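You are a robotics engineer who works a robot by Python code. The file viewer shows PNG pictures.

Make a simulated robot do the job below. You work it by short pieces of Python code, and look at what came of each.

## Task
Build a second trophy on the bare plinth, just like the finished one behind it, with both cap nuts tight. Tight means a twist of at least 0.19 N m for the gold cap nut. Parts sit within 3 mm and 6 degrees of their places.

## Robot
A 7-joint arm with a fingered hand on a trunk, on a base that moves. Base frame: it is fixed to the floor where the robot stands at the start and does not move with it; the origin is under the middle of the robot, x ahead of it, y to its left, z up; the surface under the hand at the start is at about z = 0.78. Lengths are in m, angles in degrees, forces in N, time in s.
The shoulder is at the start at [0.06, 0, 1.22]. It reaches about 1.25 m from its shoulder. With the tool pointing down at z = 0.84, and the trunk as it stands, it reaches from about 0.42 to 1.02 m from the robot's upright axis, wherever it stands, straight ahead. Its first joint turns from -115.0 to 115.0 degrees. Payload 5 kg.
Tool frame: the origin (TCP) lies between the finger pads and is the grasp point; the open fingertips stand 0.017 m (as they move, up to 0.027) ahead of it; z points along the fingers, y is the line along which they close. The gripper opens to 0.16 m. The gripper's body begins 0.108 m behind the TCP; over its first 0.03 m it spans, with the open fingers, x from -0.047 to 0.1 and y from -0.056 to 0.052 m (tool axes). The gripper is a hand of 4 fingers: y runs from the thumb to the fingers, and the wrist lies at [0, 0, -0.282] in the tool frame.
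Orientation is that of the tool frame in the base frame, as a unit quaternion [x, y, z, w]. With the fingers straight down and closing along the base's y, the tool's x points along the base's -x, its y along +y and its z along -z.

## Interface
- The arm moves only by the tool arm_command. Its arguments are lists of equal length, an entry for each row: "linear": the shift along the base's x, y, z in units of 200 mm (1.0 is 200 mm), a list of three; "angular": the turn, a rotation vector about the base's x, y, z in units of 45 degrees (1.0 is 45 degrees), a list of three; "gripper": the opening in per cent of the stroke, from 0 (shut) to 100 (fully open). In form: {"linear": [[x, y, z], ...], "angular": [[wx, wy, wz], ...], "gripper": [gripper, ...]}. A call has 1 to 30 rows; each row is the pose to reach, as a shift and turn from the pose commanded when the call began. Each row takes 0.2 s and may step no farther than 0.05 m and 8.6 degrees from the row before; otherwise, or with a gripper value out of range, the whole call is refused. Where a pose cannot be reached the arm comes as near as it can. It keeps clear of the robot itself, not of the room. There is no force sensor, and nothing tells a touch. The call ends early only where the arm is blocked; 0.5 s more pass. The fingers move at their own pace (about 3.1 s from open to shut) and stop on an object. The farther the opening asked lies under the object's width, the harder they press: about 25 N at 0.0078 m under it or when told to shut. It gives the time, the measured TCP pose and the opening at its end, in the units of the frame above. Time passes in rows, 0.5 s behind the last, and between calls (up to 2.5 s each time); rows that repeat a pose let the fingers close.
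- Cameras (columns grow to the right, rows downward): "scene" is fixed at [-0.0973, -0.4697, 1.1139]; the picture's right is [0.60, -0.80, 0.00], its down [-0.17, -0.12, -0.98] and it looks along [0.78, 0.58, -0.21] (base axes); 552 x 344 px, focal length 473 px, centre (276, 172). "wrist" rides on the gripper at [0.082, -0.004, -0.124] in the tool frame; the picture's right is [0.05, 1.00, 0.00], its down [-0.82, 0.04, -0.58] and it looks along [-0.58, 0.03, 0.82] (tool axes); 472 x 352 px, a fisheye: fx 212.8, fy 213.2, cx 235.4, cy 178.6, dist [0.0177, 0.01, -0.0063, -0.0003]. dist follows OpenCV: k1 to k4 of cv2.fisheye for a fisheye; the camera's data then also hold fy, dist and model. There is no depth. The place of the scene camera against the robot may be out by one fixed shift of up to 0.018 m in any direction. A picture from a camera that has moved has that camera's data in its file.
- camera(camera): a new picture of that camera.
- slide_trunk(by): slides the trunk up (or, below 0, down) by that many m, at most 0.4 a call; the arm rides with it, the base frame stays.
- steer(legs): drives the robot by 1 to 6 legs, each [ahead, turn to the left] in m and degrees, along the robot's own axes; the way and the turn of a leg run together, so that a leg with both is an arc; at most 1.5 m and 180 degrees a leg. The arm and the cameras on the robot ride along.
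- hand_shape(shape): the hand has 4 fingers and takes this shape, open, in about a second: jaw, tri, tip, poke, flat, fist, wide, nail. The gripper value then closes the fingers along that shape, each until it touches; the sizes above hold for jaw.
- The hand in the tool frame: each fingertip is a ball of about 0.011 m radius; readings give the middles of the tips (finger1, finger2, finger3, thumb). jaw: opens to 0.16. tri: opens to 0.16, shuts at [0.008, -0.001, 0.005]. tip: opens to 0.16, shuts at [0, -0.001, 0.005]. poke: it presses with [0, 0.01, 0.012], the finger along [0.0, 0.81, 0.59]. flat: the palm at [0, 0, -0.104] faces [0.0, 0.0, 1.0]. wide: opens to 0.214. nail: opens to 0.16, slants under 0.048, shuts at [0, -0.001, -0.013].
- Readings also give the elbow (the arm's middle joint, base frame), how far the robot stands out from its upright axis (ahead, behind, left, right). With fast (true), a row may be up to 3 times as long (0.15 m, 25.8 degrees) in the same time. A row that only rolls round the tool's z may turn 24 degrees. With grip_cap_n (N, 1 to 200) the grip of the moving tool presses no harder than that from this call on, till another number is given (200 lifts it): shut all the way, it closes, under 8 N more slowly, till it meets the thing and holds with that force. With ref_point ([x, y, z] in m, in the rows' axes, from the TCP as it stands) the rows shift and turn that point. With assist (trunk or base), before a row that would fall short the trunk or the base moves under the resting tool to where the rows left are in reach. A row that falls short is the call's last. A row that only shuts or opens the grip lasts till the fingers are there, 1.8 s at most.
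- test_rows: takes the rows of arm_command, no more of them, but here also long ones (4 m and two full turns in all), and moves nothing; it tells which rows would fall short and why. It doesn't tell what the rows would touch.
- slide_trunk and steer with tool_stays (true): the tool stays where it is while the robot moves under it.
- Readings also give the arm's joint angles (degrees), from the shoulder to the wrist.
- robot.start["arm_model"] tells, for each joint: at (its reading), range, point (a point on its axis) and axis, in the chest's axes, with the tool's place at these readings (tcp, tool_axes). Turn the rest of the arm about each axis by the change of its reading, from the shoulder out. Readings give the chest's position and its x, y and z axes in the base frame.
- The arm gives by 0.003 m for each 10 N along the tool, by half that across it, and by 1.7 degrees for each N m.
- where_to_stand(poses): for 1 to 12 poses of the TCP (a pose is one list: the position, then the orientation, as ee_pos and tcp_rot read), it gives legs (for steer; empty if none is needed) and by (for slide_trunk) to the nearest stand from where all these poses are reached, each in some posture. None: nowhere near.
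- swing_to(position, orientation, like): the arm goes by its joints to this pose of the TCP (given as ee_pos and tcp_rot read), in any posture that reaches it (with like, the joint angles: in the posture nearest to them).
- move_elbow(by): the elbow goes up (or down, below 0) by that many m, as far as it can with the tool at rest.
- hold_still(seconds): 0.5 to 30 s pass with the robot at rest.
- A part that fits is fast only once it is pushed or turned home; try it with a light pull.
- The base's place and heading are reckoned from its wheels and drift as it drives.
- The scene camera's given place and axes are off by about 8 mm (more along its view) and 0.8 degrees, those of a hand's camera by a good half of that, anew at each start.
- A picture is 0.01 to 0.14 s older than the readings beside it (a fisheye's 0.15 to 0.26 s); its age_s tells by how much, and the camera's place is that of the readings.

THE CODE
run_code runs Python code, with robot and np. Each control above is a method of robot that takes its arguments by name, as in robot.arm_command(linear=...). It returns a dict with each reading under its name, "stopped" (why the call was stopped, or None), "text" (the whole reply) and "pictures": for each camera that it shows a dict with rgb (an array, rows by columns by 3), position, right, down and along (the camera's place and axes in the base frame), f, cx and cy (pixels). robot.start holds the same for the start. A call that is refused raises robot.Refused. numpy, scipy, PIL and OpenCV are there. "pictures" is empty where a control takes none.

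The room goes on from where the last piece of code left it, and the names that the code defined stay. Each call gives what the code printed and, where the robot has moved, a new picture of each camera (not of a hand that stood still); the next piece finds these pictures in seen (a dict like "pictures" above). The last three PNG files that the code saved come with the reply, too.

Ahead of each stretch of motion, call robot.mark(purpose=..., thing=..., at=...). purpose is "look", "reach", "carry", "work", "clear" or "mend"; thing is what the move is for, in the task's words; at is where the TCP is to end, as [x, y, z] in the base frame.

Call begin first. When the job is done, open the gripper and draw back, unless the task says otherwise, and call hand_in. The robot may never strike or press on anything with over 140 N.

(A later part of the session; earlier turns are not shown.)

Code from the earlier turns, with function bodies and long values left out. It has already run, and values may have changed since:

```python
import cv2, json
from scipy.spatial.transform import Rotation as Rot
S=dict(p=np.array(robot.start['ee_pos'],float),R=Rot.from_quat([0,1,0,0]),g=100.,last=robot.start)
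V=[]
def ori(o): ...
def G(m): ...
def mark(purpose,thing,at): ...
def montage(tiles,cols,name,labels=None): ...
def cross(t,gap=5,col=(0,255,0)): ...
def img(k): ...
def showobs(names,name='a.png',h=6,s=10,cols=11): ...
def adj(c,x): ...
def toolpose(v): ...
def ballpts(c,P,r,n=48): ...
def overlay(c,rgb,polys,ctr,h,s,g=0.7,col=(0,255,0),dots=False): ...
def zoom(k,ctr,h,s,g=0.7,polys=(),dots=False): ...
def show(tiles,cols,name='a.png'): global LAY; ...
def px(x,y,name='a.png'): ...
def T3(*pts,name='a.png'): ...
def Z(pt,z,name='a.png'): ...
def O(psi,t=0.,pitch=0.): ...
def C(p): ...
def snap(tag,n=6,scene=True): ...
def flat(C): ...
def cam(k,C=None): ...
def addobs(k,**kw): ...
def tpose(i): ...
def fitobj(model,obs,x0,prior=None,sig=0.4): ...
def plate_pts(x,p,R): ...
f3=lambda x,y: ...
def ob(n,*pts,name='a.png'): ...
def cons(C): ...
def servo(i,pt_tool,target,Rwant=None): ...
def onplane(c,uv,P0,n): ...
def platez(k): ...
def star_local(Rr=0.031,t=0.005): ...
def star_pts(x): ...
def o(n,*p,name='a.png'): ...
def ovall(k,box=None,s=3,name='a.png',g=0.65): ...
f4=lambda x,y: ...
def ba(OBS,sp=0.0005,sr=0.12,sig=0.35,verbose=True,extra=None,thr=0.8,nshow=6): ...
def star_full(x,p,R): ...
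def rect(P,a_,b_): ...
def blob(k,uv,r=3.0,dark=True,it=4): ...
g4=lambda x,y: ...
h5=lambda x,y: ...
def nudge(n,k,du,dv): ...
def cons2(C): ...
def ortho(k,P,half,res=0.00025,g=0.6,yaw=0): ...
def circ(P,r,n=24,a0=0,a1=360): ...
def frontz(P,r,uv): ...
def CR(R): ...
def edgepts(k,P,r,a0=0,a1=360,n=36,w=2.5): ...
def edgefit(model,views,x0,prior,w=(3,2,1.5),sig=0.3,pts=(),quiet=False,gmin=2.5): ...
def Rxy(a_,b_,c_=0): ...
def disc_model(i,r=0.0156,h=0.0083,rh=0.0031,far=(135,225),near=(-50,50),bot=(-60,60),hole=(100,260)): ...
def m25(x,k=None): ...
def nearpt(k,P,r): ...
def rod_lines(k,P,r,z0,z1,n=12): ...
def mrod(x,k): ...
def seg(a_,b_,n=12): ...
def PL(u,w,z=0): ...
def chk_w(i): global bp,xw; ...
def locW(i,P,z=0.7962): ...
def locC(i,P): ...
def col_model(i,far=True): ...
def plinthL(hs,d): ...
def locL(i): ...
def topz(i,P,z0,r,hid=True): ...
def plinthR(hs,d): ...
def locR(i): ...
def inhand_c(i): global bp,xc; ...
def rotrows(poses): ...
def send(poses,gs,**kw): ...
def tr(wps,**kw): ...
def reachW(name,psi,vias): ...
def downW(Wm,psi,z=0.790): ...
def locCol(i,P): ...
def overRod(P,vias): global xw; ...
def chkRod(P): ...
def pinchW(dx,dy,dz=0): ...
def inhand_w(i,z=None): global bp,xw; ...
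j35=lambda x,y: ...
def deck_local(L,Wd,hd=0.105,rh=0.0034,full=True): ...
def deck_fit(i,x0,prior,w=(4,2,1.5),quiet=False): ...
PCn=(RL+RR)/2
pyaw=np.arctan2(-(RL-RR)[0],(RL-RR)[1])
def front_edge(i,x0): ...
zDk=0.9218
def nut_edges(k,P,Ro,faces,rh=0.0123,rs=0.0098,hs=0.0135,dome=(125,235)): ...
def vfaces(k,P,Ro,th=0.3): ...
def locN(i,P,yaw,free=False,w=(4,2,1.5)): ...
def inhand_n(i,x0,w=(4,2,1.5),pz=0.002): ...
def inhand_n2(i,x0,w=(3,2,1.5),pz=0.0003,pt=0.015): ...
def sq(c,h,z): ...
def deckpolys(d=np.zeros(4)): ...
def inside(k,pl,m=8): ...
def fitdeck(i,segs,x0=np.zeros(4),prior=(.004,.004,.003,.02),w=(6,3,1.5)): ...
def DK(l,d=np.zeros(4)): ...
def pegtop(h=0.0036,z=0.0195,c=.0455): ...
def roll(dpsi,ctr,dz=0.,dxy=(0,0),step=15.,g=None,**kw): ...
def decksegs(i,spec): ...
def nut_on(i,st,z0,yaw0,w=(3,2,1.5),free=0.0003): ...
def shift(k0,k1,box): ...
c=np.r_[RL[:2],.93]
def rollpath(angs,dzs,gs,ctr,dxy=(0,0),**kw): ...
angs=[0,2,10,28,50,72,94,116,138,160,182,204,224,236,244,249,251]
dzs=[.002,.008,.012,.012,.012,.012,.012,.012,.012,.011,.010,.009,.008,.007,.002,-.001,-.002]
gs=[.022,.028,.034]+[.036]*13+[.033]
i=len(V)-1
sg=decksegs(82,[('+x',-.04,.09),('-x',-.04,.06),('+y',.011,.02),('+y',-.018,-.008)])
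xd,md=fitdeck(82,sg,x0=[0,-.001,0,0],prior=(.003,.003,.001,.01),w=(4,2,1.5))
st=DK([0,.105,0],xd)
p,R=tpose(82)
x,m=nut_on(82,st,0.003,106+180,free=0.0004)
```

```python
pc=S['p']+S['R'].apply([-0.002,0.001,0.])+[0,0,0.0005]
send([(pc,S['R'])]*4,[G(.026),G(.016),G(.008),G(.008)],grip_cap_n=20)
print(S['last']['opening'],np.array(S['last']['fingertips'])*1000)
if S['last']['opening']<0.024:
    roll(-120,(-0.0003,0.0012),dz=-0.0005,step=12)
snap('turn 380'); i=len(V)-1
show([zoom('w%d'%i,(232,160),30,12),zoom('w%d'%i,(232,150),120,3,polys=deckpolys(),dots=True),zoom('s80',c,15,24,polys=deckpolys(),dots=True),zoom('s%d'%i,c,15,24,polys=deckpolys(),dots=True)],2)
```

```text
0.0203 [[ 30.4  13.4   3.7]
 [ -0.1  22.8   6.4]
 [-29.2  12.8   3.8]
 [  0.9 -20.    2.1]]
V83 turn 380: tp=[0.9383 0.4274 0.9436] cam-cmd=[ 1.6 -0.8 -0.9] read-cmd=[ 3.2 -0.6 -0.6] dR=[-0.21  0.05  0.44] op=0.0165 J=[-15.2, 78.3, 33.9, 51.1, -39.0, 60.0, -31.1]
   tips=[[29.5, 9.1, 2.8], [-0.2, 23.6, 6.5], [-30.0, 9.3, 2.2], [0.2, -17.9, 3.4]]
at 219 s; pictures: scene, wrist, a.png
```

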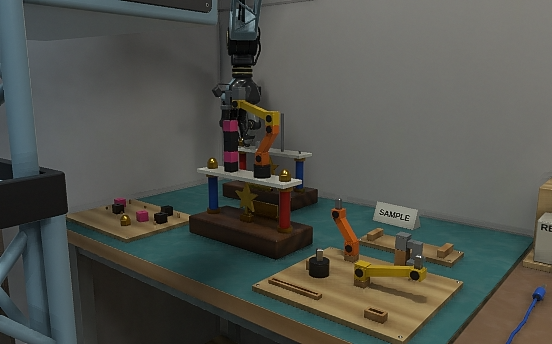

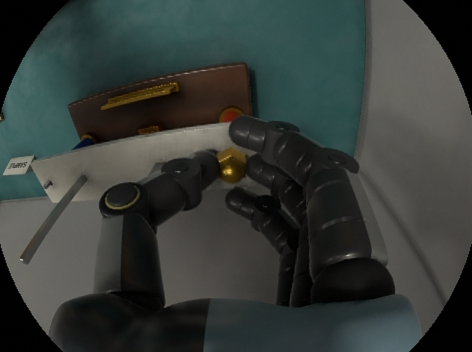

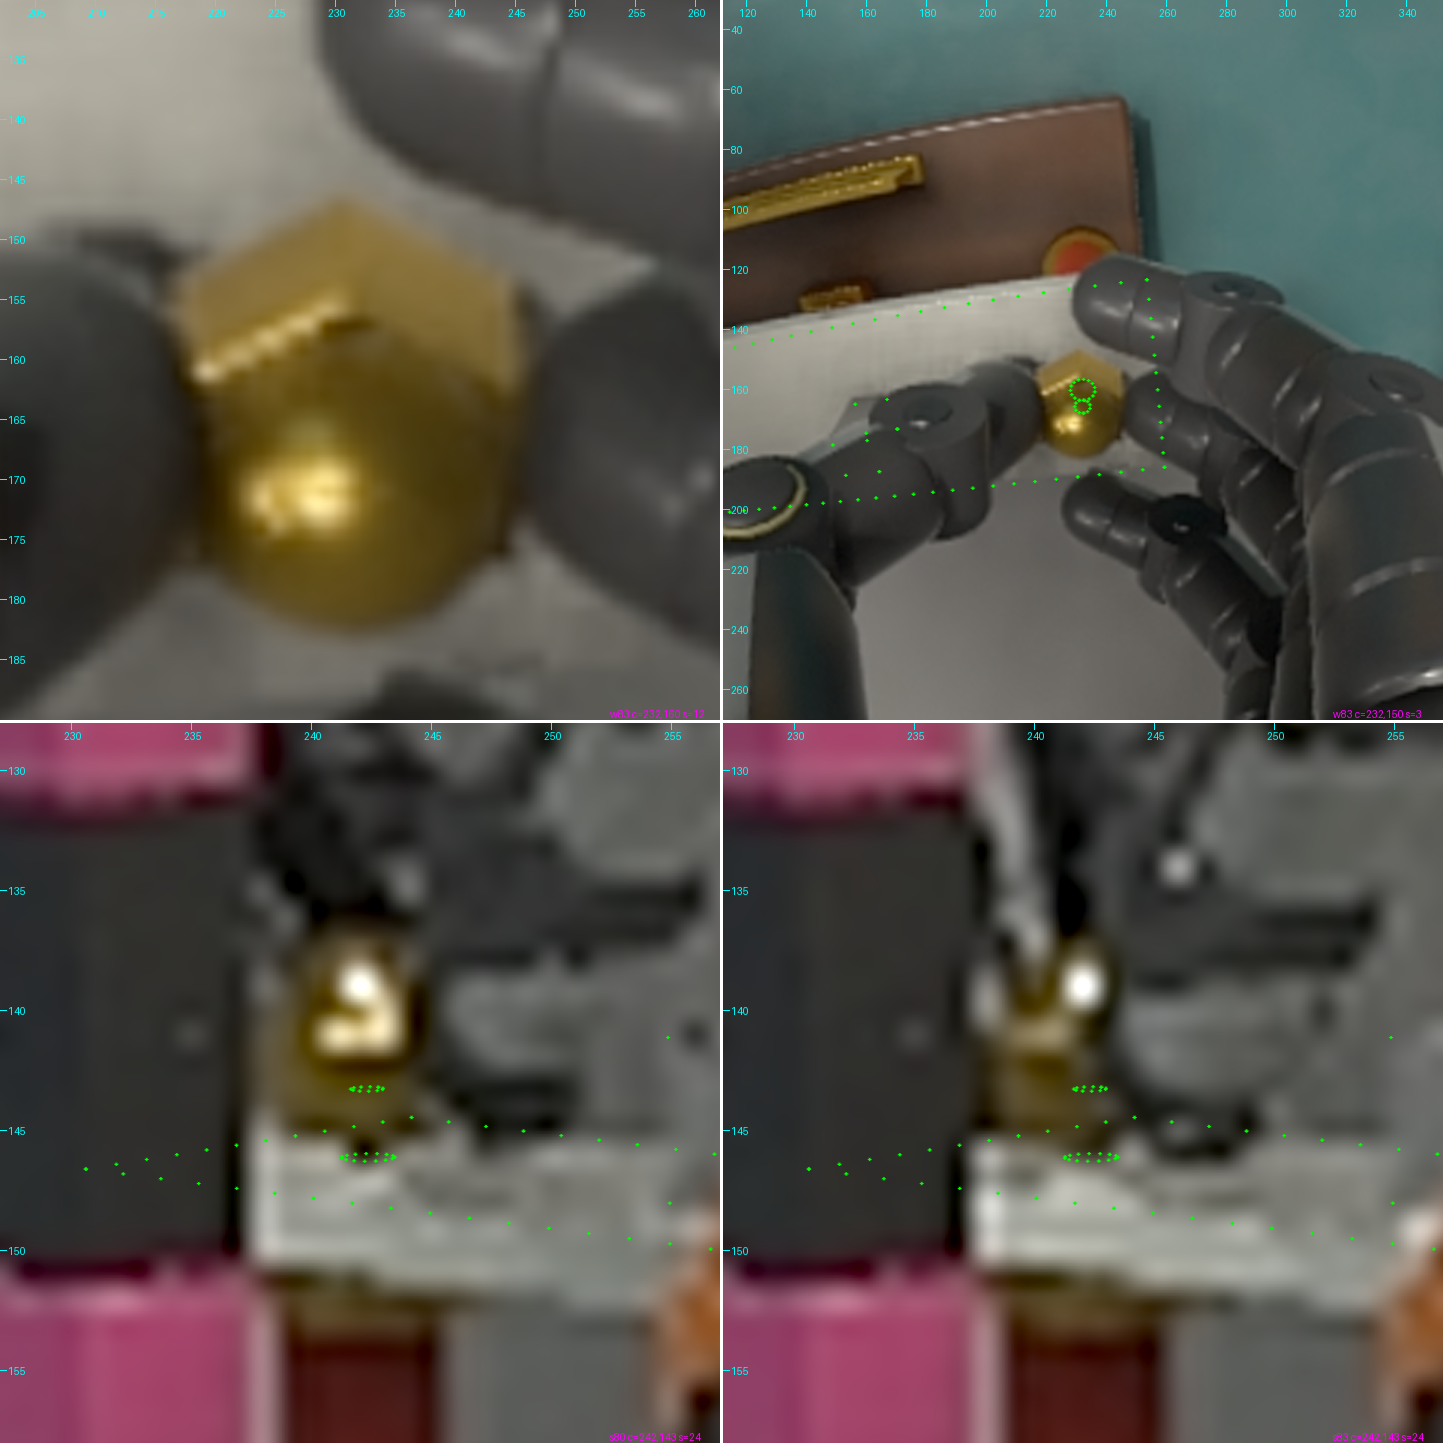

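```python
def DK6(l,d): return np.array([PCn[0],PCn[1],zDk])+d[:3]+(Rot.from_rotvec([d[4],d[5],0])*Rot.from_euler('z',pyaw+d[3])).apply(l)
def fitdeck6(i,segs,x0=np.zeros(6),prior=(.003,.003,.001,.012,.006,.006),w=(5,3,1.5,1.2),quiet=False):
    k='w%d'%i; x0=np.array(x0,float)
    segs=[s_[inside(k,DK6(s_,x0))] for s_ in segs]; segs=[s_ for s_ in segs if len(s_)>2]
    m=lambda x,k=k:[DK6(s_,x) for s_ in segs]
    x=edgefit(m,[k],x0,np.array(prior),w=w,quiet=quiet); return x,m(x)
T=[]
for i,psi,sp in[(80,-5,[('-x',-.05,.09),('+x',-.05,.02),('+x',.098,.108),('-y',-.02,.02)]),(83,-14,[('-x',-.05,.09),('+x',-.05,-.02),('+x',.085,.1),('-y',-.02,.02)])]:
    xd,md=fitdeck6(i,decksegs(i,sp),x0=[-.002,0,0,-.01,0,0])
    st=DK6([0,.105,0],xd); x,m=nut_on(i,st,0.003,psi+180,free=0.0001); print(i,st,x)
    T+=[zoom('w%d'%i,(232,155),40,10,polys=m+md,dots=True)]
show(T,2)
```

```text
edgefit rms 0.67 x [-0.0042 -0.0015 -0.0014 -0.04   -0.001   0.0031] sd [0.0001 0.001  0.0004 0.0021 0.0038 0.0051]
edgefit rms 1.29 x [0.0032 3.186  0.     0.0003] sd [0.0002 0.036  0.0001 0.0001]
80 [0.9406 0.4287 0.9203] [0.0032 3.186  0.     0.0003]
edgefit rms 0.67 x [-0.0027 -0.0019 -0.0009 -0.021   0.0001  0.0005] sd [0.0001 0.0013 0.0005 0.0022 0.0042 0.0052]
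edgefit rms 1.40 x [0.0012 2.8921 0.0001 0.0003] sd [0.0002 0.0348 0.0001 0.0001]
83 [0.9402 0.4285 0.9209] [0.0012 2.8921 0.0001 0.0003]
at 219 s; pictures: a.png
```

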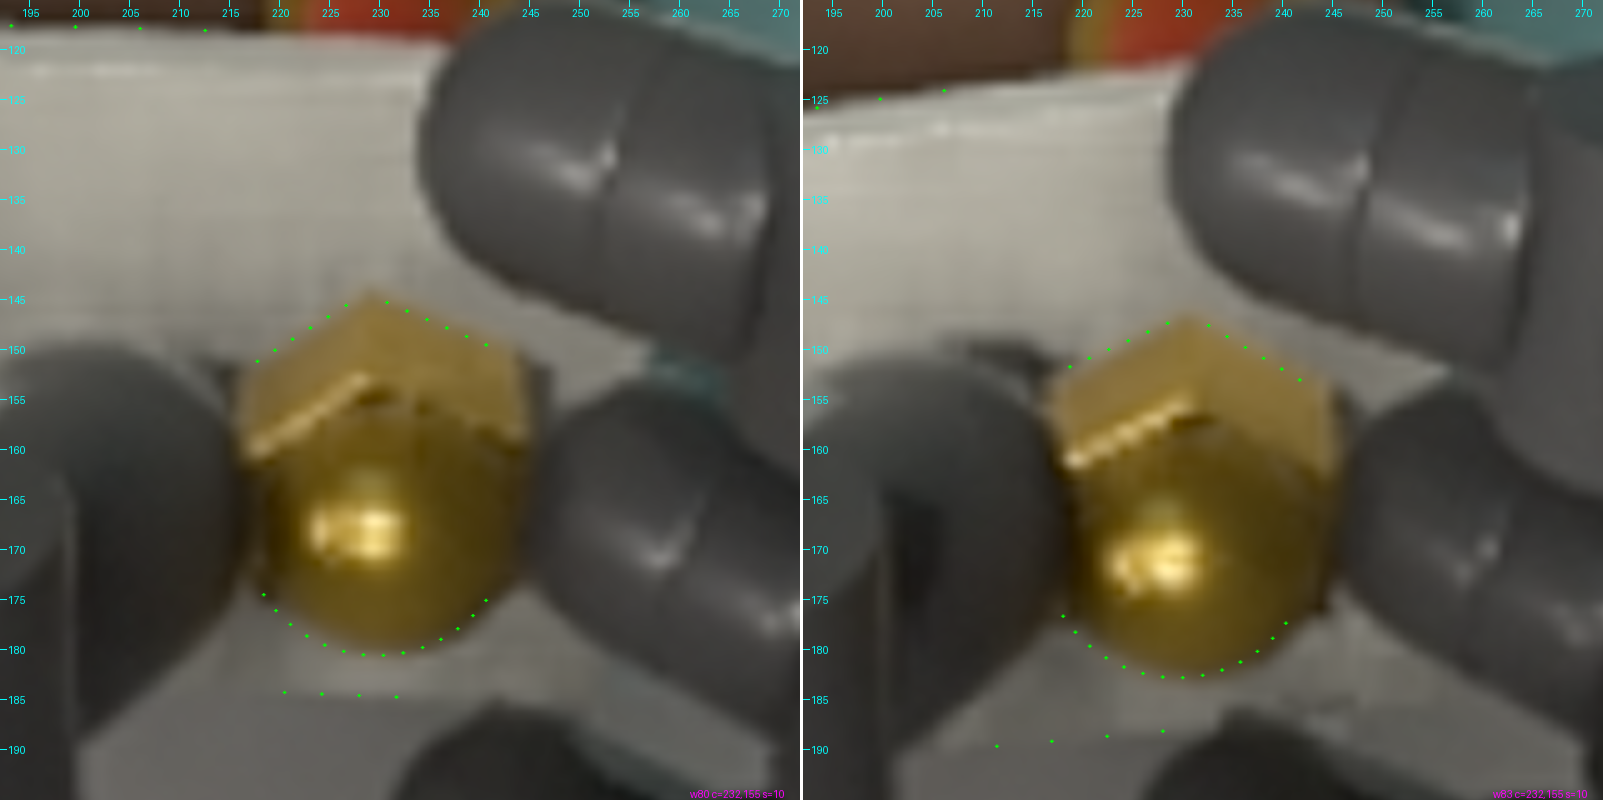

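```python
def nut_lag(i,x0):
    k='w%d'%i; p,R=tpose(i); F=Rot.from_euler('x',180,degrees=True); best=None
    I=np.array(img(k),np.float32); ch=(I[...,0]-I[...,2])/(I.sum(2)+20); ch=cv2.resize(ch,None,fx=4,fy=4,interpolation=cv2.INTER_CUBIC)
    m=np.zeros(ch.shape,np.uint8); m[138*4:192*4,208*4:254*4]=ch[138*4:192*4,208*4:254*4]>0.17
    n,lab,stt,cen=cv2.connectedComponentsWithStats(m); j=1+stt[1:,4].argmax(); ys,xs=np.nonzero(lab==j)
    top=ys.min(); ut=xs[ys<=top+3].mean(); wtop=np.ptp(xs[ys<=top+4])/4; u0=(xs.min()+xs.max())/2
    return (ut-u0)/4,wtop,(u0+.5)/4-.5,(top+.5)/4-.5
for i in(77,79,80,81,82,83): print(i,np.round(nut_lag(i,None),1))
```

```text
77 [-18.1   9.8 230.5 137.6]
79 [ -1.4   5.2 232.8 146.4]
80 [ -0.1   6.  229.8 144.9]
81 [ -1.    8.  229.4 143.1]
82 [ -0.8   6.  232.  149.4]
83 [ -0.3   5.  231.  146.9]
at 219 s; pictures: none, as the robot has not moved
```

```python
def nut_lag(i):
    k='w%d'%i; I=np.array(img(k),np.float32); ch=(I[...,0]-I[...,2])/(I.sum(2)+20); f=8
    ch=cv2.resize(ch[138:192,208:254],None,fx=f,fy=f,interpolation=cv2.INTER_CUBIC)
    bg=np.median(ch[0:3*f,8*f:24*f]); fg=np.median(ch[14*f:18*f,16*f:30*f]); m=(ch>(bg+fg)/2).astype(np.uint8)
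    n,lab,stt,cen=cv2.connectedComponentsWithStats(m); j=1+stt[1:,4].argmax(); m=lab==j
    ys,xs=np.nonzero(m); u0=xs[ys>ys.max()-5*f].mean(); us=np.arange(int(u0-10*f),int(u0+10*f)); vs=np.array([m[:,u].argmax() for u in us])/f; us=(us-u0)/f
    best=(1e9,)
    for th in np.arange(-30,30,1.):
        a=np.radians(th+60*np.arange(-2,3)); U=15.7*np.sin(a); W=-12.9*np.cos(a)
        o=np.argsort(U[1:4]) ; idx=[q for q in range(5) if abs(a[q])<np.radians(92)]
        for du in(-1,-.5,0,.5,1):
            r=vs-np.interp(us-du,U[idx],W[idx])-0.03*us; e=r.std()+0.03*abs(du)
            if e<best[0]: best=(e,th,du,r.mean()+138-.5)
    return best[1],round(u0/f+208-.5,1),round(best[3],1),round(best[0],2)
for i in(77,79,80,81,82,83): print(i,nut_lag(i))
```

```text
77 (np.float64(-13.0), np.float64(231.0), np.float64(158.5), np.float64(0.16))
79 (np.float64(-4.0), np.float64(232.3), np.float64(159.1), np.float64(0.18))
80 (np.float64(-8.0), np.float64(230.8), np.float64(157.6), np.float64(0.19))
81 (np.float64(-11.0), np.float64(229.0), np.float64(156.5), np.float64(0.85))
82 (np.float64(1.0), np.float64(230.9), np.float64(162.0), np.float64(0.14))
83 (np.float64(-3.0), np.float64(230.8), np.float64(159.7), np.float64(0.13))
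at 219 s; pictures: none, as the robot has not moved
```

```python
def plinth_moved(i): return shift('s77','s%d'%i,(298,183,324,210))[0]
for st_ in(-43,-43,-43):
    roll(st_,(-0.0003,0.0012),dz=-0.0002,step=11)
    snap('turn',n=3); i=len(V)-1; lag=nut_lag(i); pm=plinth_moved(i); print('lag',np.round(lag,1),'plinth',pm)
    if abs(lag[0]+4)>9 or abs(pm[0])>0.4: break
show([zoom('w%d'%j,(232,160),30,10) for j in range(83,i+1)],2)
```

```text
V84 turn: tp=[0.9367 0.429  0.9435] cam-cmd=[ 0.7  0.2 -0.8] read-cmd=[ 0.7  2.3 -0.2] dR=[0.01 0.25 0.3 ] op=0.0162 J=[-18.1, 76.7, 26.2, 51.1, -30.0, 58.0, 8.6]
   tips=[[29.5, 9.1, 2.8], [0.5, 22.0, 6.4], [-30.0, 9.3, 2.2], [0.2, -17.9, 3.4]]
lag [ -8.  229.8 160.5   0.2] plinth [0. 0.]
V85 turn: tp=[0.9388 0.4317 0.9436] cam-cmd=[ 2.7  2.  -0.5] read-cmd=[ 1.1  4.  -0.1] dR=[0.28 0.13 0.55] op=0.0157 J=[-20.6, 75.9, 19.8, 51.0, -22.3, 56.4, 48.2]
   tips=[[29.5, 9.1, 2.8], [0.1, 22.5, 6.8], [-30.0, 9.3, 2.2], [0.2, -17.9, 3.4]]
lag [ -6.  230.  159.6   1.4] plinth [ 0.   -0.02]
V86 turn: tp=[0.9386 0.4329 0.9431] cam-cmd=[ 1.9  2.6 -0.8] read-cmd=[ 2.8  4.5 -0.5] dR=[0.24 0.29 0.28] op=0.0154 J=[-24.2, 75.2, 11.1, 50.4, -12.4, 55.6, 87.0]
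   tips=[[29.5, 9.1, 2.8], [-0.2, 21.8, 6.8], [-29.9, 8.1, 2.8], [0.2, -17.9, 3.4]]
lag [ -9.  230.4 159.1   0.8] plinth [ 0.02 -0.01]
at 223 s; pictures: scene, wrist, a.png
```

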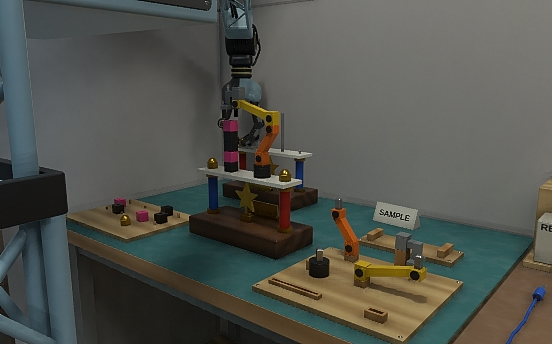

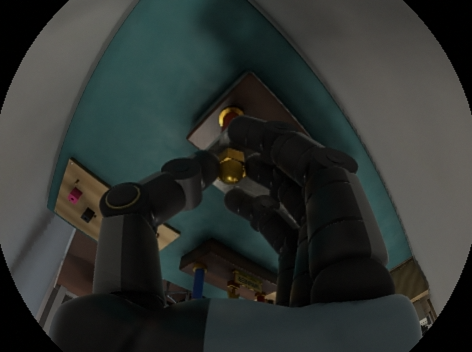

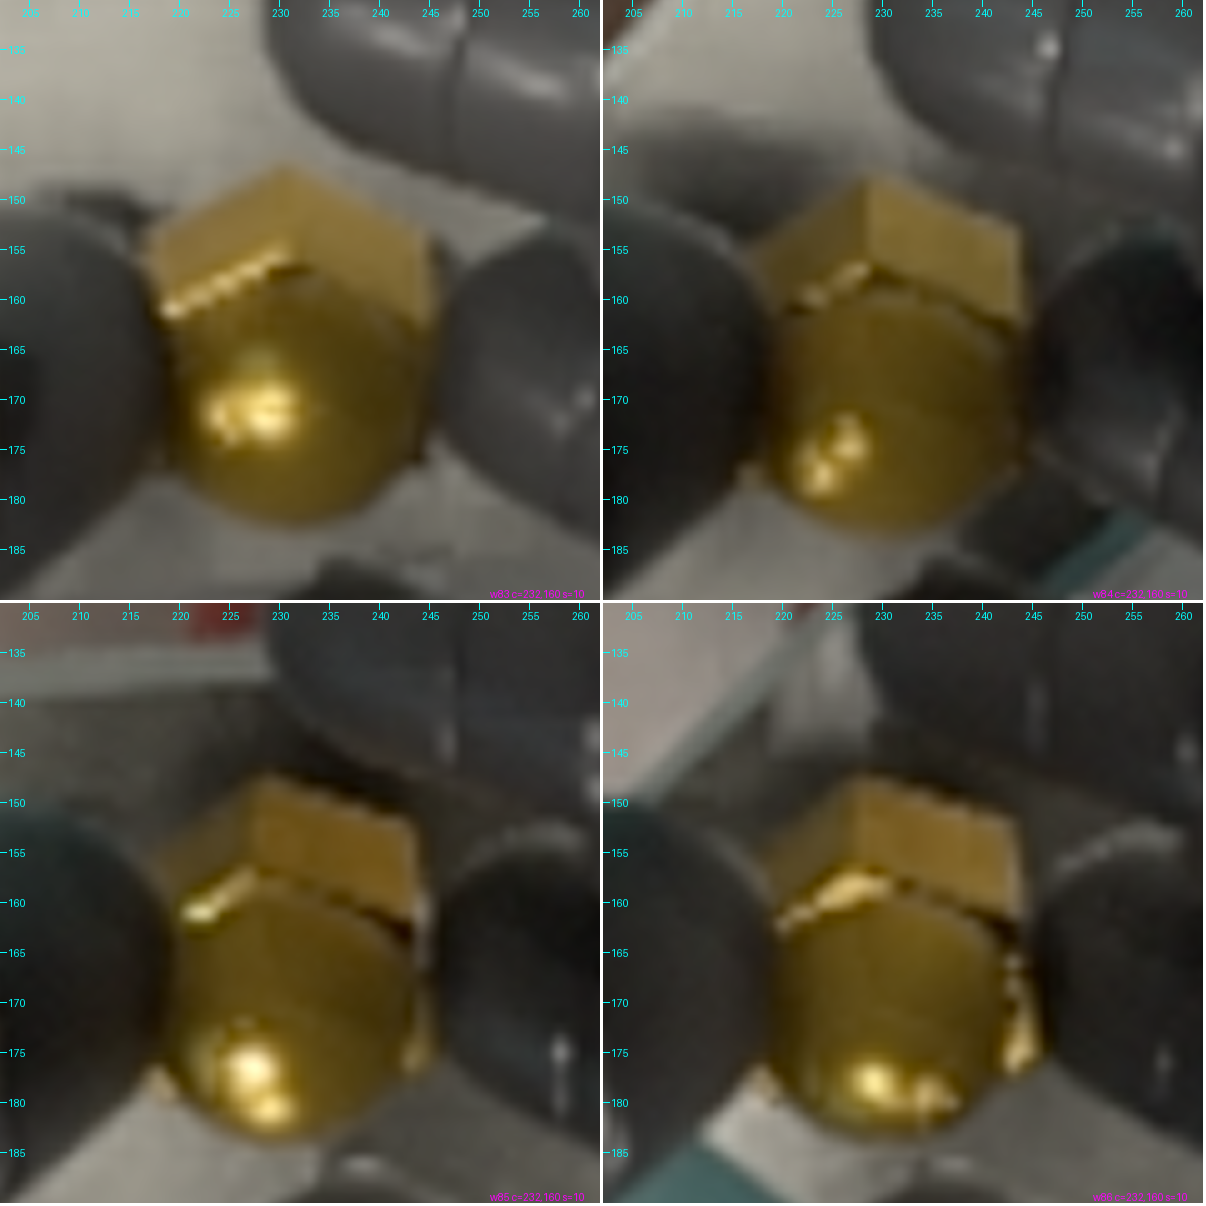

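```python
show([zoom('s81',c,12,30,polys=deckpolys(),dots=True),zoom('s86',c,12,30,polys=deckpolys(),dots=True),zoom('w81',(228,150),45,8),zoom('w86',(228,150),45,8)],2)
print(S['p'])
```

```text
[0.9367 0.4303 0.9439]
at 223 s; pictures: a.png
```

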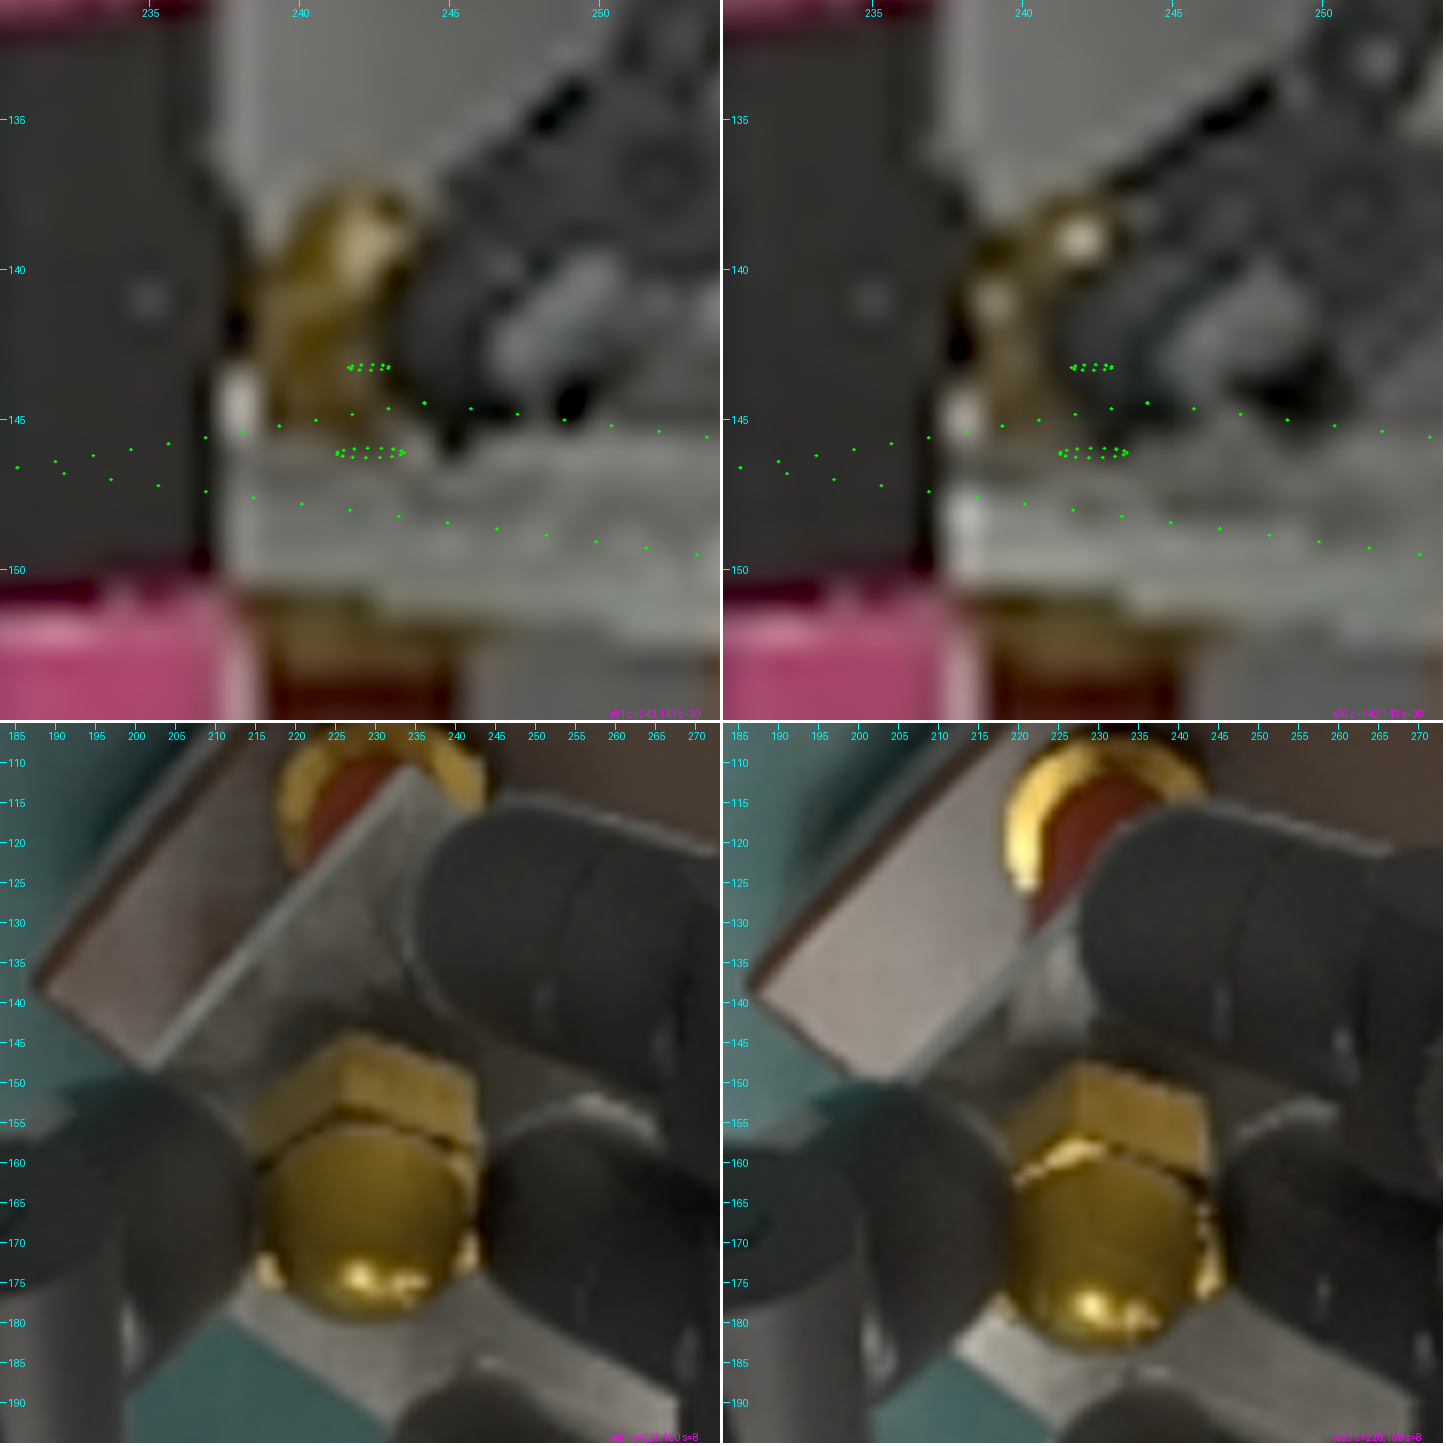

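```python
ctrN=(-0.0003,0.0012)
def regripL(tot,dzend=0.0):
    angs=[0,2,10]+list(np.linspace(10,tot-15,int(np.ceil((tot-25)/22))+1)[1:])+[tot-7,tot-2,tot]
    n=len(angs); dzs=np.array([.003,.010,.014]+[.014]*(n-6)+[.006,.002,0.]); 
    k=n-6; dzs[3:3+k]=np.minimum(.014,.009+0.001*np.arange(k)[::-1]); dzs[-3:]+=dzend
    gs=[.022,.028,.034]+[.036]*(n-5)+[.033,.027]
    rollpath(angs,dzs,gs,ctrN)
regripL(251,dzend=0.0008)
send([(S['p'],S['R'])]*2,[G(.015),G(.008)],grip_cap_n=20)
print(S['last']['opening'],np.array(S['last']['fingertips'])*1000)
i0=len(V)
for st_ in(-85,-85,-40,-40):
    roll(st_,ctrN,dz=st_/360*0.001,step=14)
    snap('turn',n=3); i=len(V)-1; lag=nut_lag(i); pm=plinth_moved(i); print('lag',np.round(lag,1),'plinth',pm)
    if abs(lag[0]+5)>9 or abs(pm[0])>0.4: break
show([zoom('w%d'%j,(232,160),30,10) for j in range(i0,i+1)],2)
```

```text
0.0212 [[ 30.1  16.    6.2]
 [ -0.4  23.1   6.4]
 [-29.7  22.2   5.6]
 [  0.1 -21.5   4. ]]
V87 turn: tp=[0.9427 0.4263 0.9435] cam-cmd=[ 5.3 -1.6 -1. ] read-cmd=[ 4.1 -0.2 -0.3] dR=[-0.12  0.04  0.24] op=0.0142 J=[-13.3, 79.7, 39.2, 50.8, -44.6, 61.8, -66.2]
   tips=[[30.1, 5.8, 2.3], [-0.3, 23.2, 6.5], [-30.0, 9.2, 3.3], [0.1, -18.0, 3.2]]
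lag [  4.  232.4 158.5   0.7] plinth [-0.01  0.12]
V88 turn: tp=[0.9368 0.4288 0.9438] cam-cmd=[ 0.8 -0.1 -0.5] read-cmd=[ 1.7  1.  -0.5] dR=[0.16 0.22 0.19] op=0.0143 J=[-17.9, 76.6, 26.4, 51.5, -30.1, 57.8, 13.7]
   tips=[[30.1, 5.8, 2.3], [-0.3, 23.2, 6.5], [-30.0, 9.2, 3.3], [0.1, -18.0, 3.2]]
lag [ -2.  231.4 158.2   0.8] plinth [-0.03  0.01]
V89 turn: tp=[0.9365 0.4302 0.9434] cam-cmd=[ 0.4  0.5 -0.7] read-cmd=[1.  1.7 0.4] dR=[-0.04  0.07  0.53] op=0.0143 J=[-20.5, 75.7, 20.2, 51.3, -23.2, 56.6, 50.8]
   tips=[[30.1, 5.8, 2.3], [-0.3, 23.0, 6.5], [-30.0, 9.2, 3.3], [0.1, -18.0, 3.2]]
lag [  5.  231.2 158.2   1.1] plinth [-0.02 -0.01]
at 233 s; pictures: scene, wrist, a.png
```

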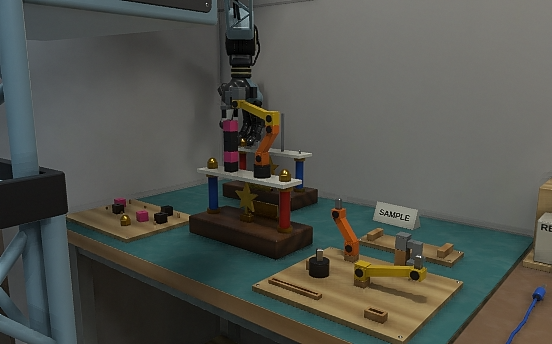

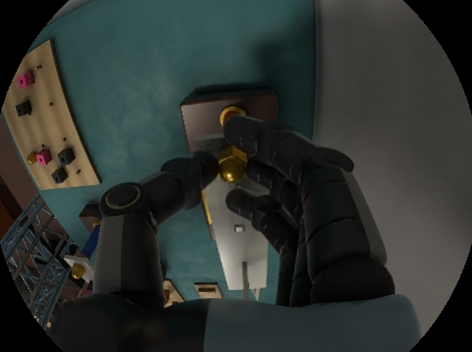

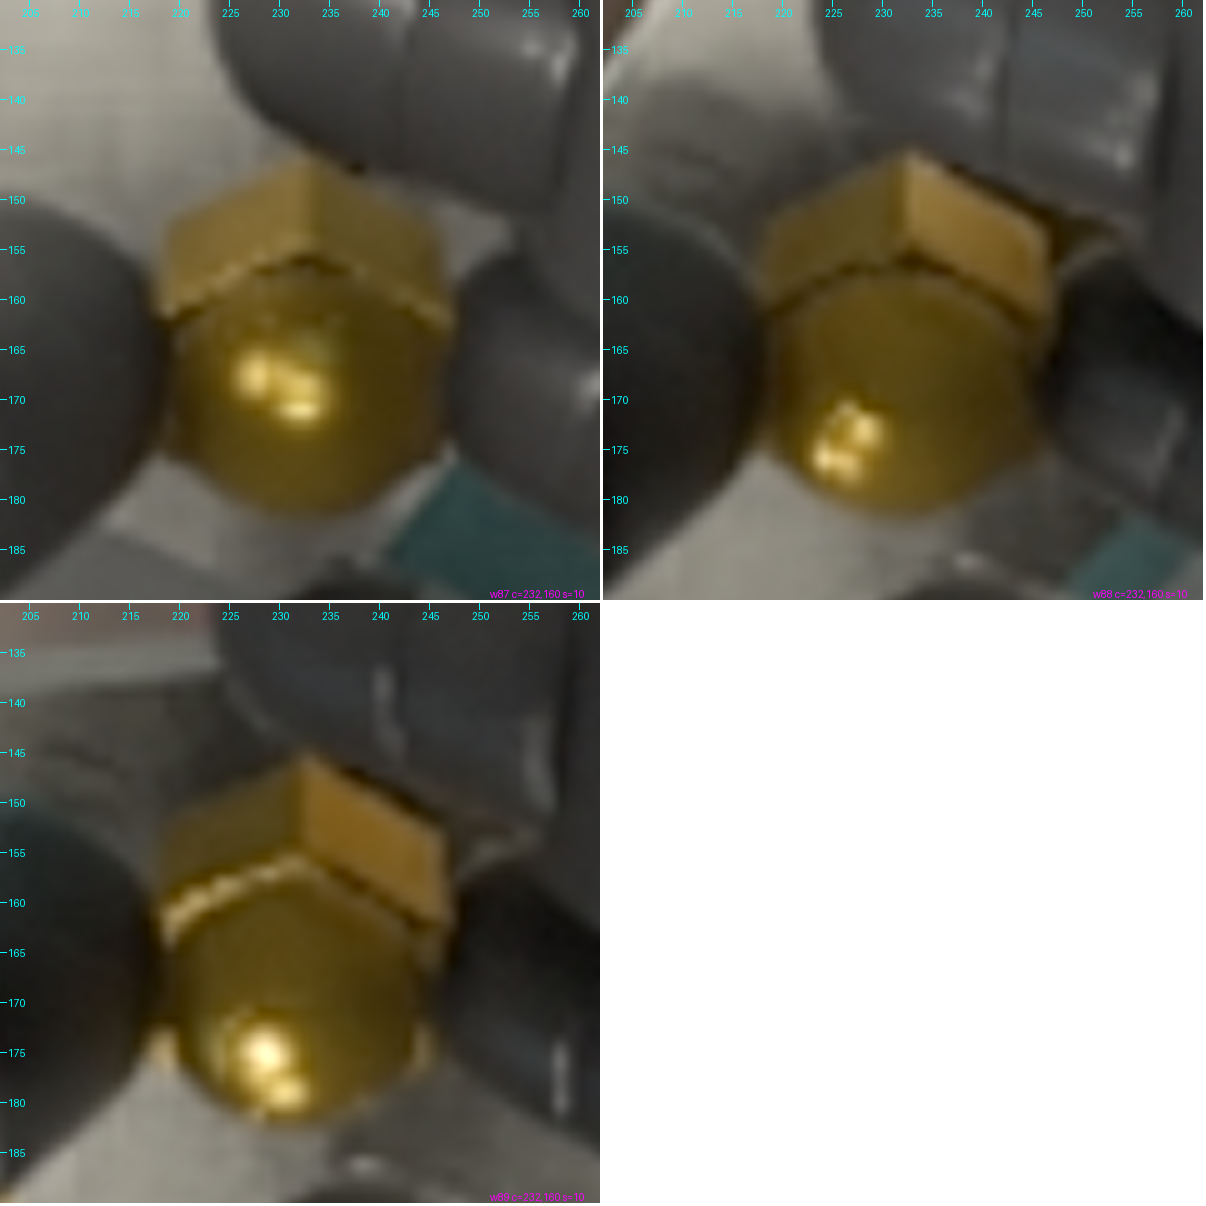

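```python
roll(-41,ctrN,dz=-0.0001,step=11)
snap('turn'); i=len(V)-1; print(np.round(nut_lag(i),1),plinth_moved(i))
show([zoom('s86',c,12,30,polys=deckpolys(),dots=True),zoom('s%d'%i,c,12,30,polys=deckpolys(),dots=True),zoom('w86',(228,150),45,8),zoom('w%d'%i,(228,150),45,8)],2)
```

```text
V90 turn: tp=[0.9381 0.4334 0.9431] cam-cmd=[ 1.4  3.  -0.9] read-cmd=[ 2.3  2.5 -0.6] dR=[ 0.2  -0.1   0.42] op=0.0143 J=[-23.9, 74.8, 12.0, 51.0, -13.7, 55.3, 87.7]
   tips=[[30.1, 5.8, 2.3], [-0.3, 23.0, 6.5], [-30.0, 9.2, 3.3], [0.1, -18.0, 3.2]]
[  1.  231.8 157.3   0.7] [-0.    0.01]
at 234 s; pictures: scene, wrist, a.png
```

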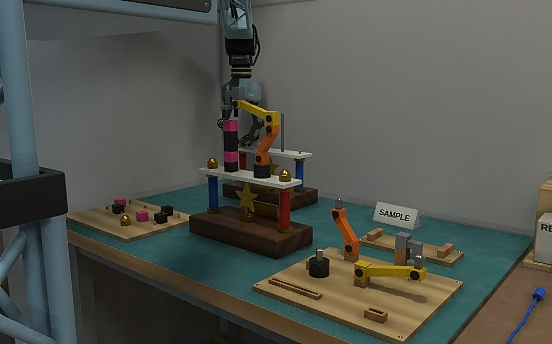

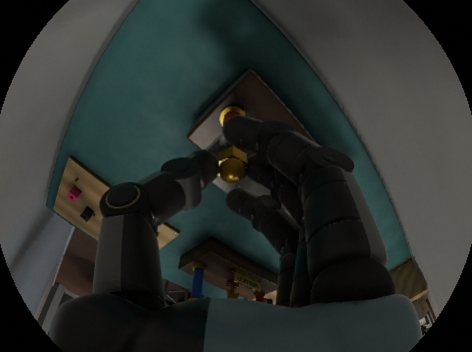

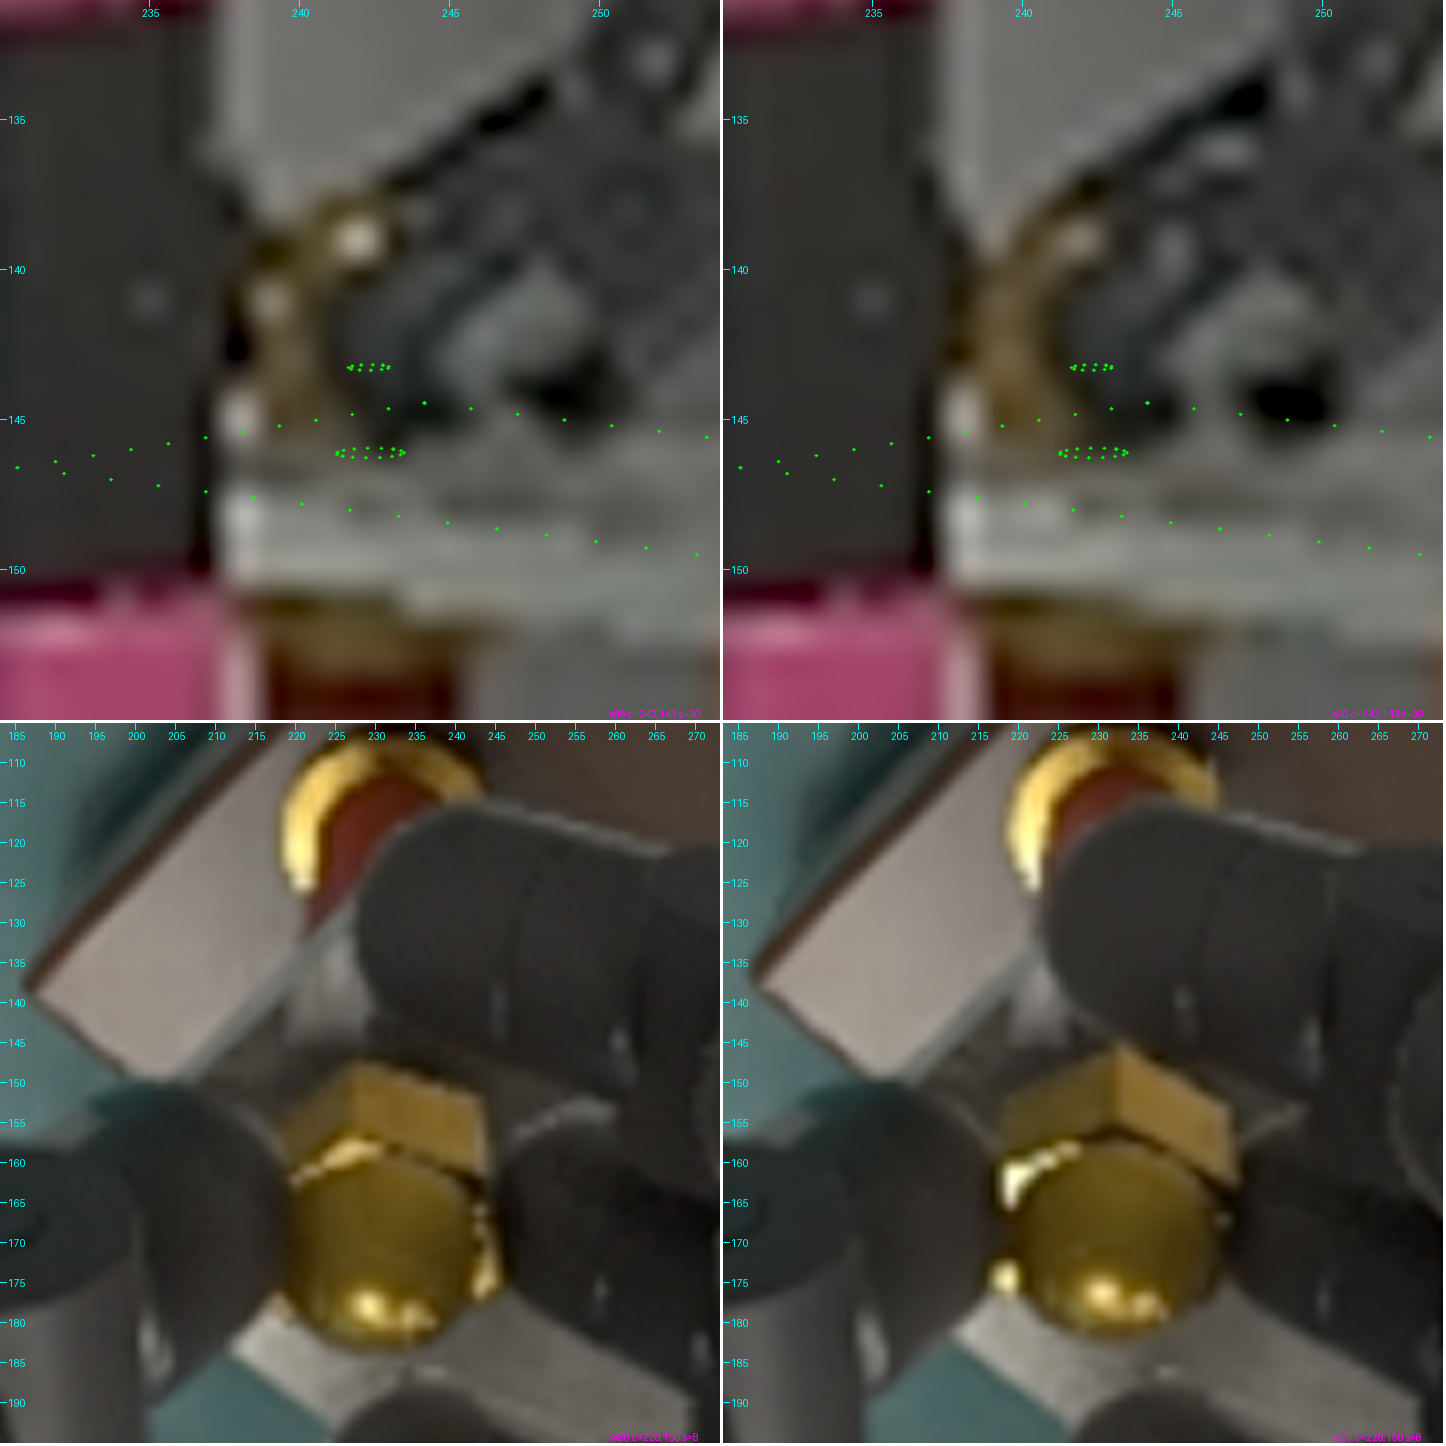

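```python
regripL(180,dzend=0.0)
send([(S['p'],S['R'])]*2,[G(.015),G(.006)],grip_cap_n=22)
print(S['last']['opening'],np.array(S['last']['fingertips'])*1000)
i0=len(V)
for st_ in(-45,-45,-45,-45):
    roll(st_,ctrN,dz=0,step=12)
    snap('turn',n=3); i=len(V)-1; lag=nut_lag(i); pm=plinth_moved(i); print('lag',np.round(lag,1),'plinth',pm)
    if abs(lag[0]+1)>11 or abs(pm[0])>0.4: break
show([zoom('w%d'%j,(232,160),30,10) for j in range(i0,i+1)],2)
```

```text
0.0187 [[ 30.4  11.6   2.7]
 [  1.   24.3   6.7]
 [-29.9  11.6   2.3]
 [ -0.1 -17.    1.6]]
V91 turn: tp=[0.9413 0.4251 0.9436] cam-cmd=[ 4.5 -2.9 -0.5] read-cmd=[ 4.3 -0.9  0.4] dR=[-0.05 -0.    0.49] op=0.0132 J=[-14.4, 78.5, 35.5, 51.2, -40.5, 60.4, -36.7]
   tips=[[30.3, 9.0, 3.5], [0.7, 23.0, 7.0], [-29.8, 8.6, 3.4], [0.0, -16.5, 3.1]]
lag [  2.  232.3 156.9   0.4] plinth [-0.01  0.07]
V92 turn: tp=[0.9363 0.4274 0.9447] cam-cmd=[ 0.2 -1.4  0.7] read-cmd=[ 1.1 -0.3  0.7] dR=[0.15 0.16 0.19] op=0.0131 J=[-17.4, 76.6, 27.4, 51.6, -31.3, 58.0, 5.2]
   tips=[[30.3, 9.0, 3.5], [0.7, 23.0, 7.0], [-29.8, 8.6, 3.4], [-0.2, -17.7, 2.7]]
lag [ -2.  232.  157.    0.5] plinth [-0.02  0.  ]
V93 turn: tp=[0.9357 0.43   0.9451] cam-cmd=[-0.3  0.3  1.1] read-cmd=[0.8 0.6 0.8] dR=[ 0.1   0.27 -0.01] op=0.013 J=[-20.1, 75.8, 20.9, 51.2, -23.8, 56.8, 47.3]
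   tips=[[30.3, 9.0, 3.5], [0.7, 23.0, 7.0], [-29.8, 8.6, 3.4], [-0.2, -17.7, 2.7]]
lag [  5.  231.7 156.4   0.9] plinth [-0.03 -0.03]
V94 turn: tp=[0.9374 0.4336 0.9448] cam-cmd=[0.7 3.3 0.8] read-cmd=[1.4 3.9 0.4] dR=[0.36 0.06 0.24] op=0.013 J=[-23.8, 74.9, 12.0, 50.9, -13.5, 55.4, 87.6]
   tips=[[30.3, 9.0, 3.5], [0.7, 23.0, 7.0], [-29.8, 8.6, 3.4], [-0.2, -17.7, 2.7]]
lag [  4.  232.2 156.3   0.9] plinth [-0.02 -0.03]
at 244 s; pictures: scene, wrist, a.png
```

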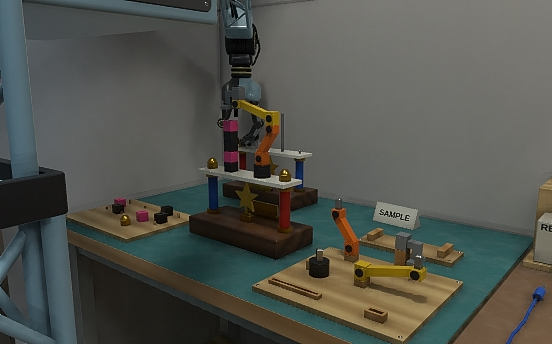

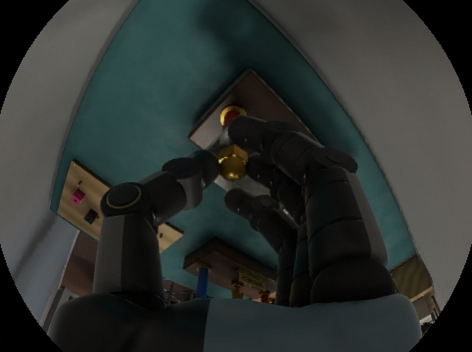

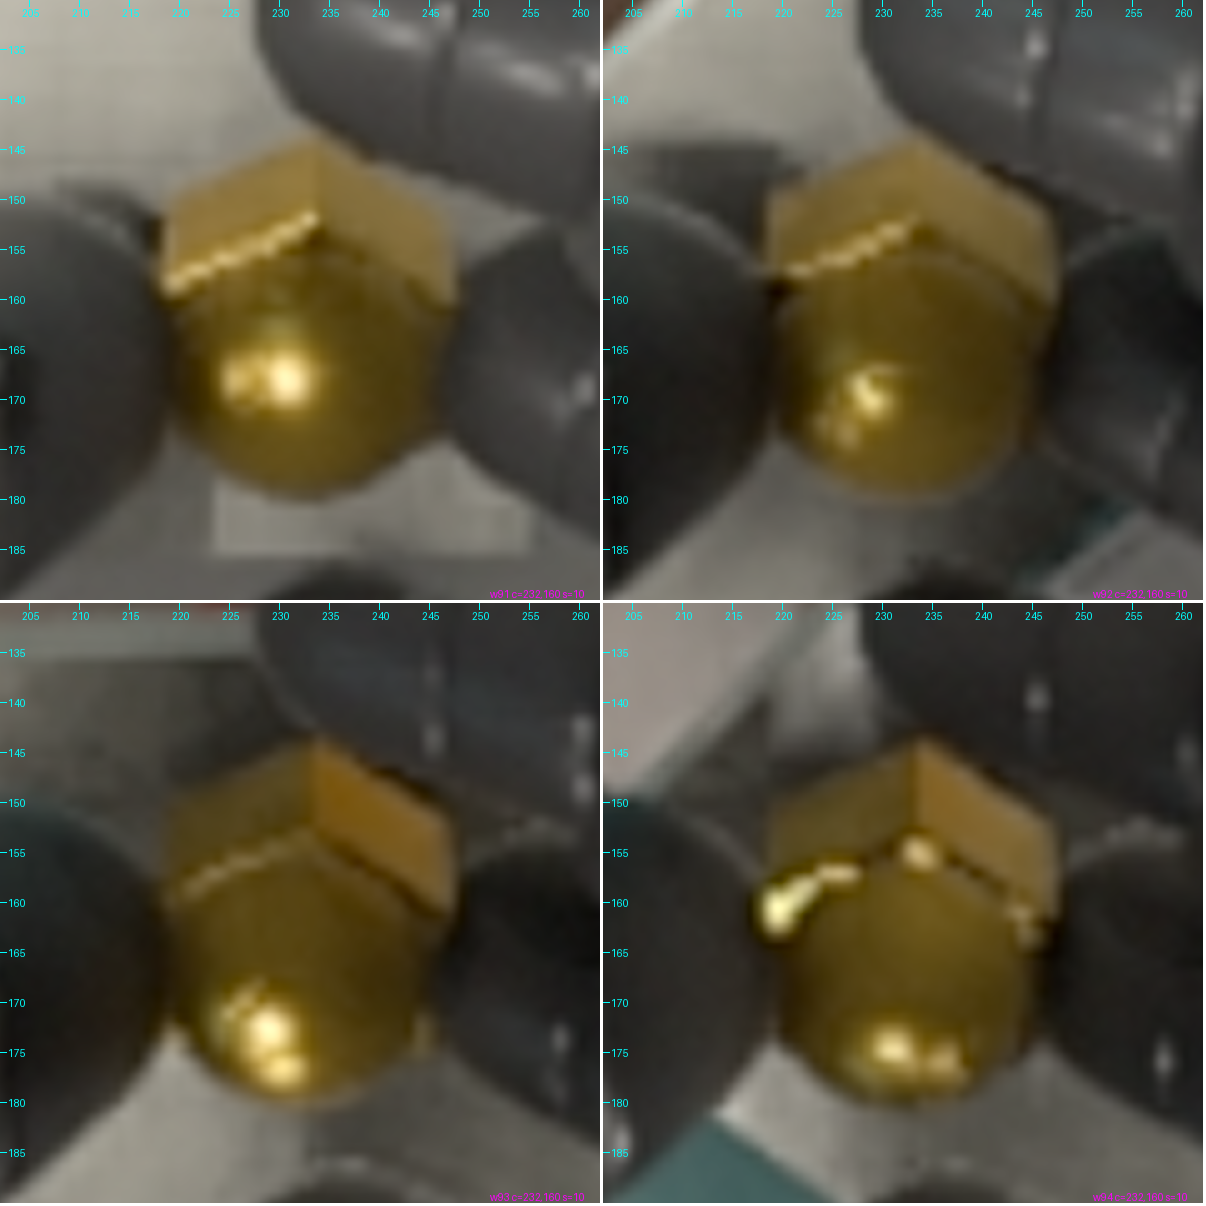

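```python
T=[]
for i,psi,sp in[(91,-8,[('-x',-.05,.09),('+x',-.05,.0),('+x',.098,.108),('-y',-.02,.02)])]:
    xd,md=fitdeck6(i,decksegs(i,sp),x0=[-.001,-.002,0,-.01,0,0])
    st=DK6([0,.105,0],xd); x,m=nut_on(i,st,0.001,psi+180,free=0.0001); print(i,st,x)
    T+=[zoom('w%d'%i,(232,155),40,6,polys=m+md,dots=True)]
T+=[zoom(k,c,10,24,polys=deckpolys(),dots=True) for k in('s80','s83','s84','s88','s91','s92','s94')]
show(T,4)
```

```text
edgefit rms 0.56 x [-0.     -0.0023 -0.0013 -0.0088 -0.0045  0.0022] sd [0.0001 0.0013 0.0005 0.0022 0.0041 0.0051]
edgefit rms 1.27 x [0.0009 2.9788 0.     0.0002] sd [0.0002 0.0338 0.0001 0.0001]
91 [0.9415 0.4281 0.92  ] [0.0009 2.9788 0.     0.0002]
at 244 s; pictures: a.png
```

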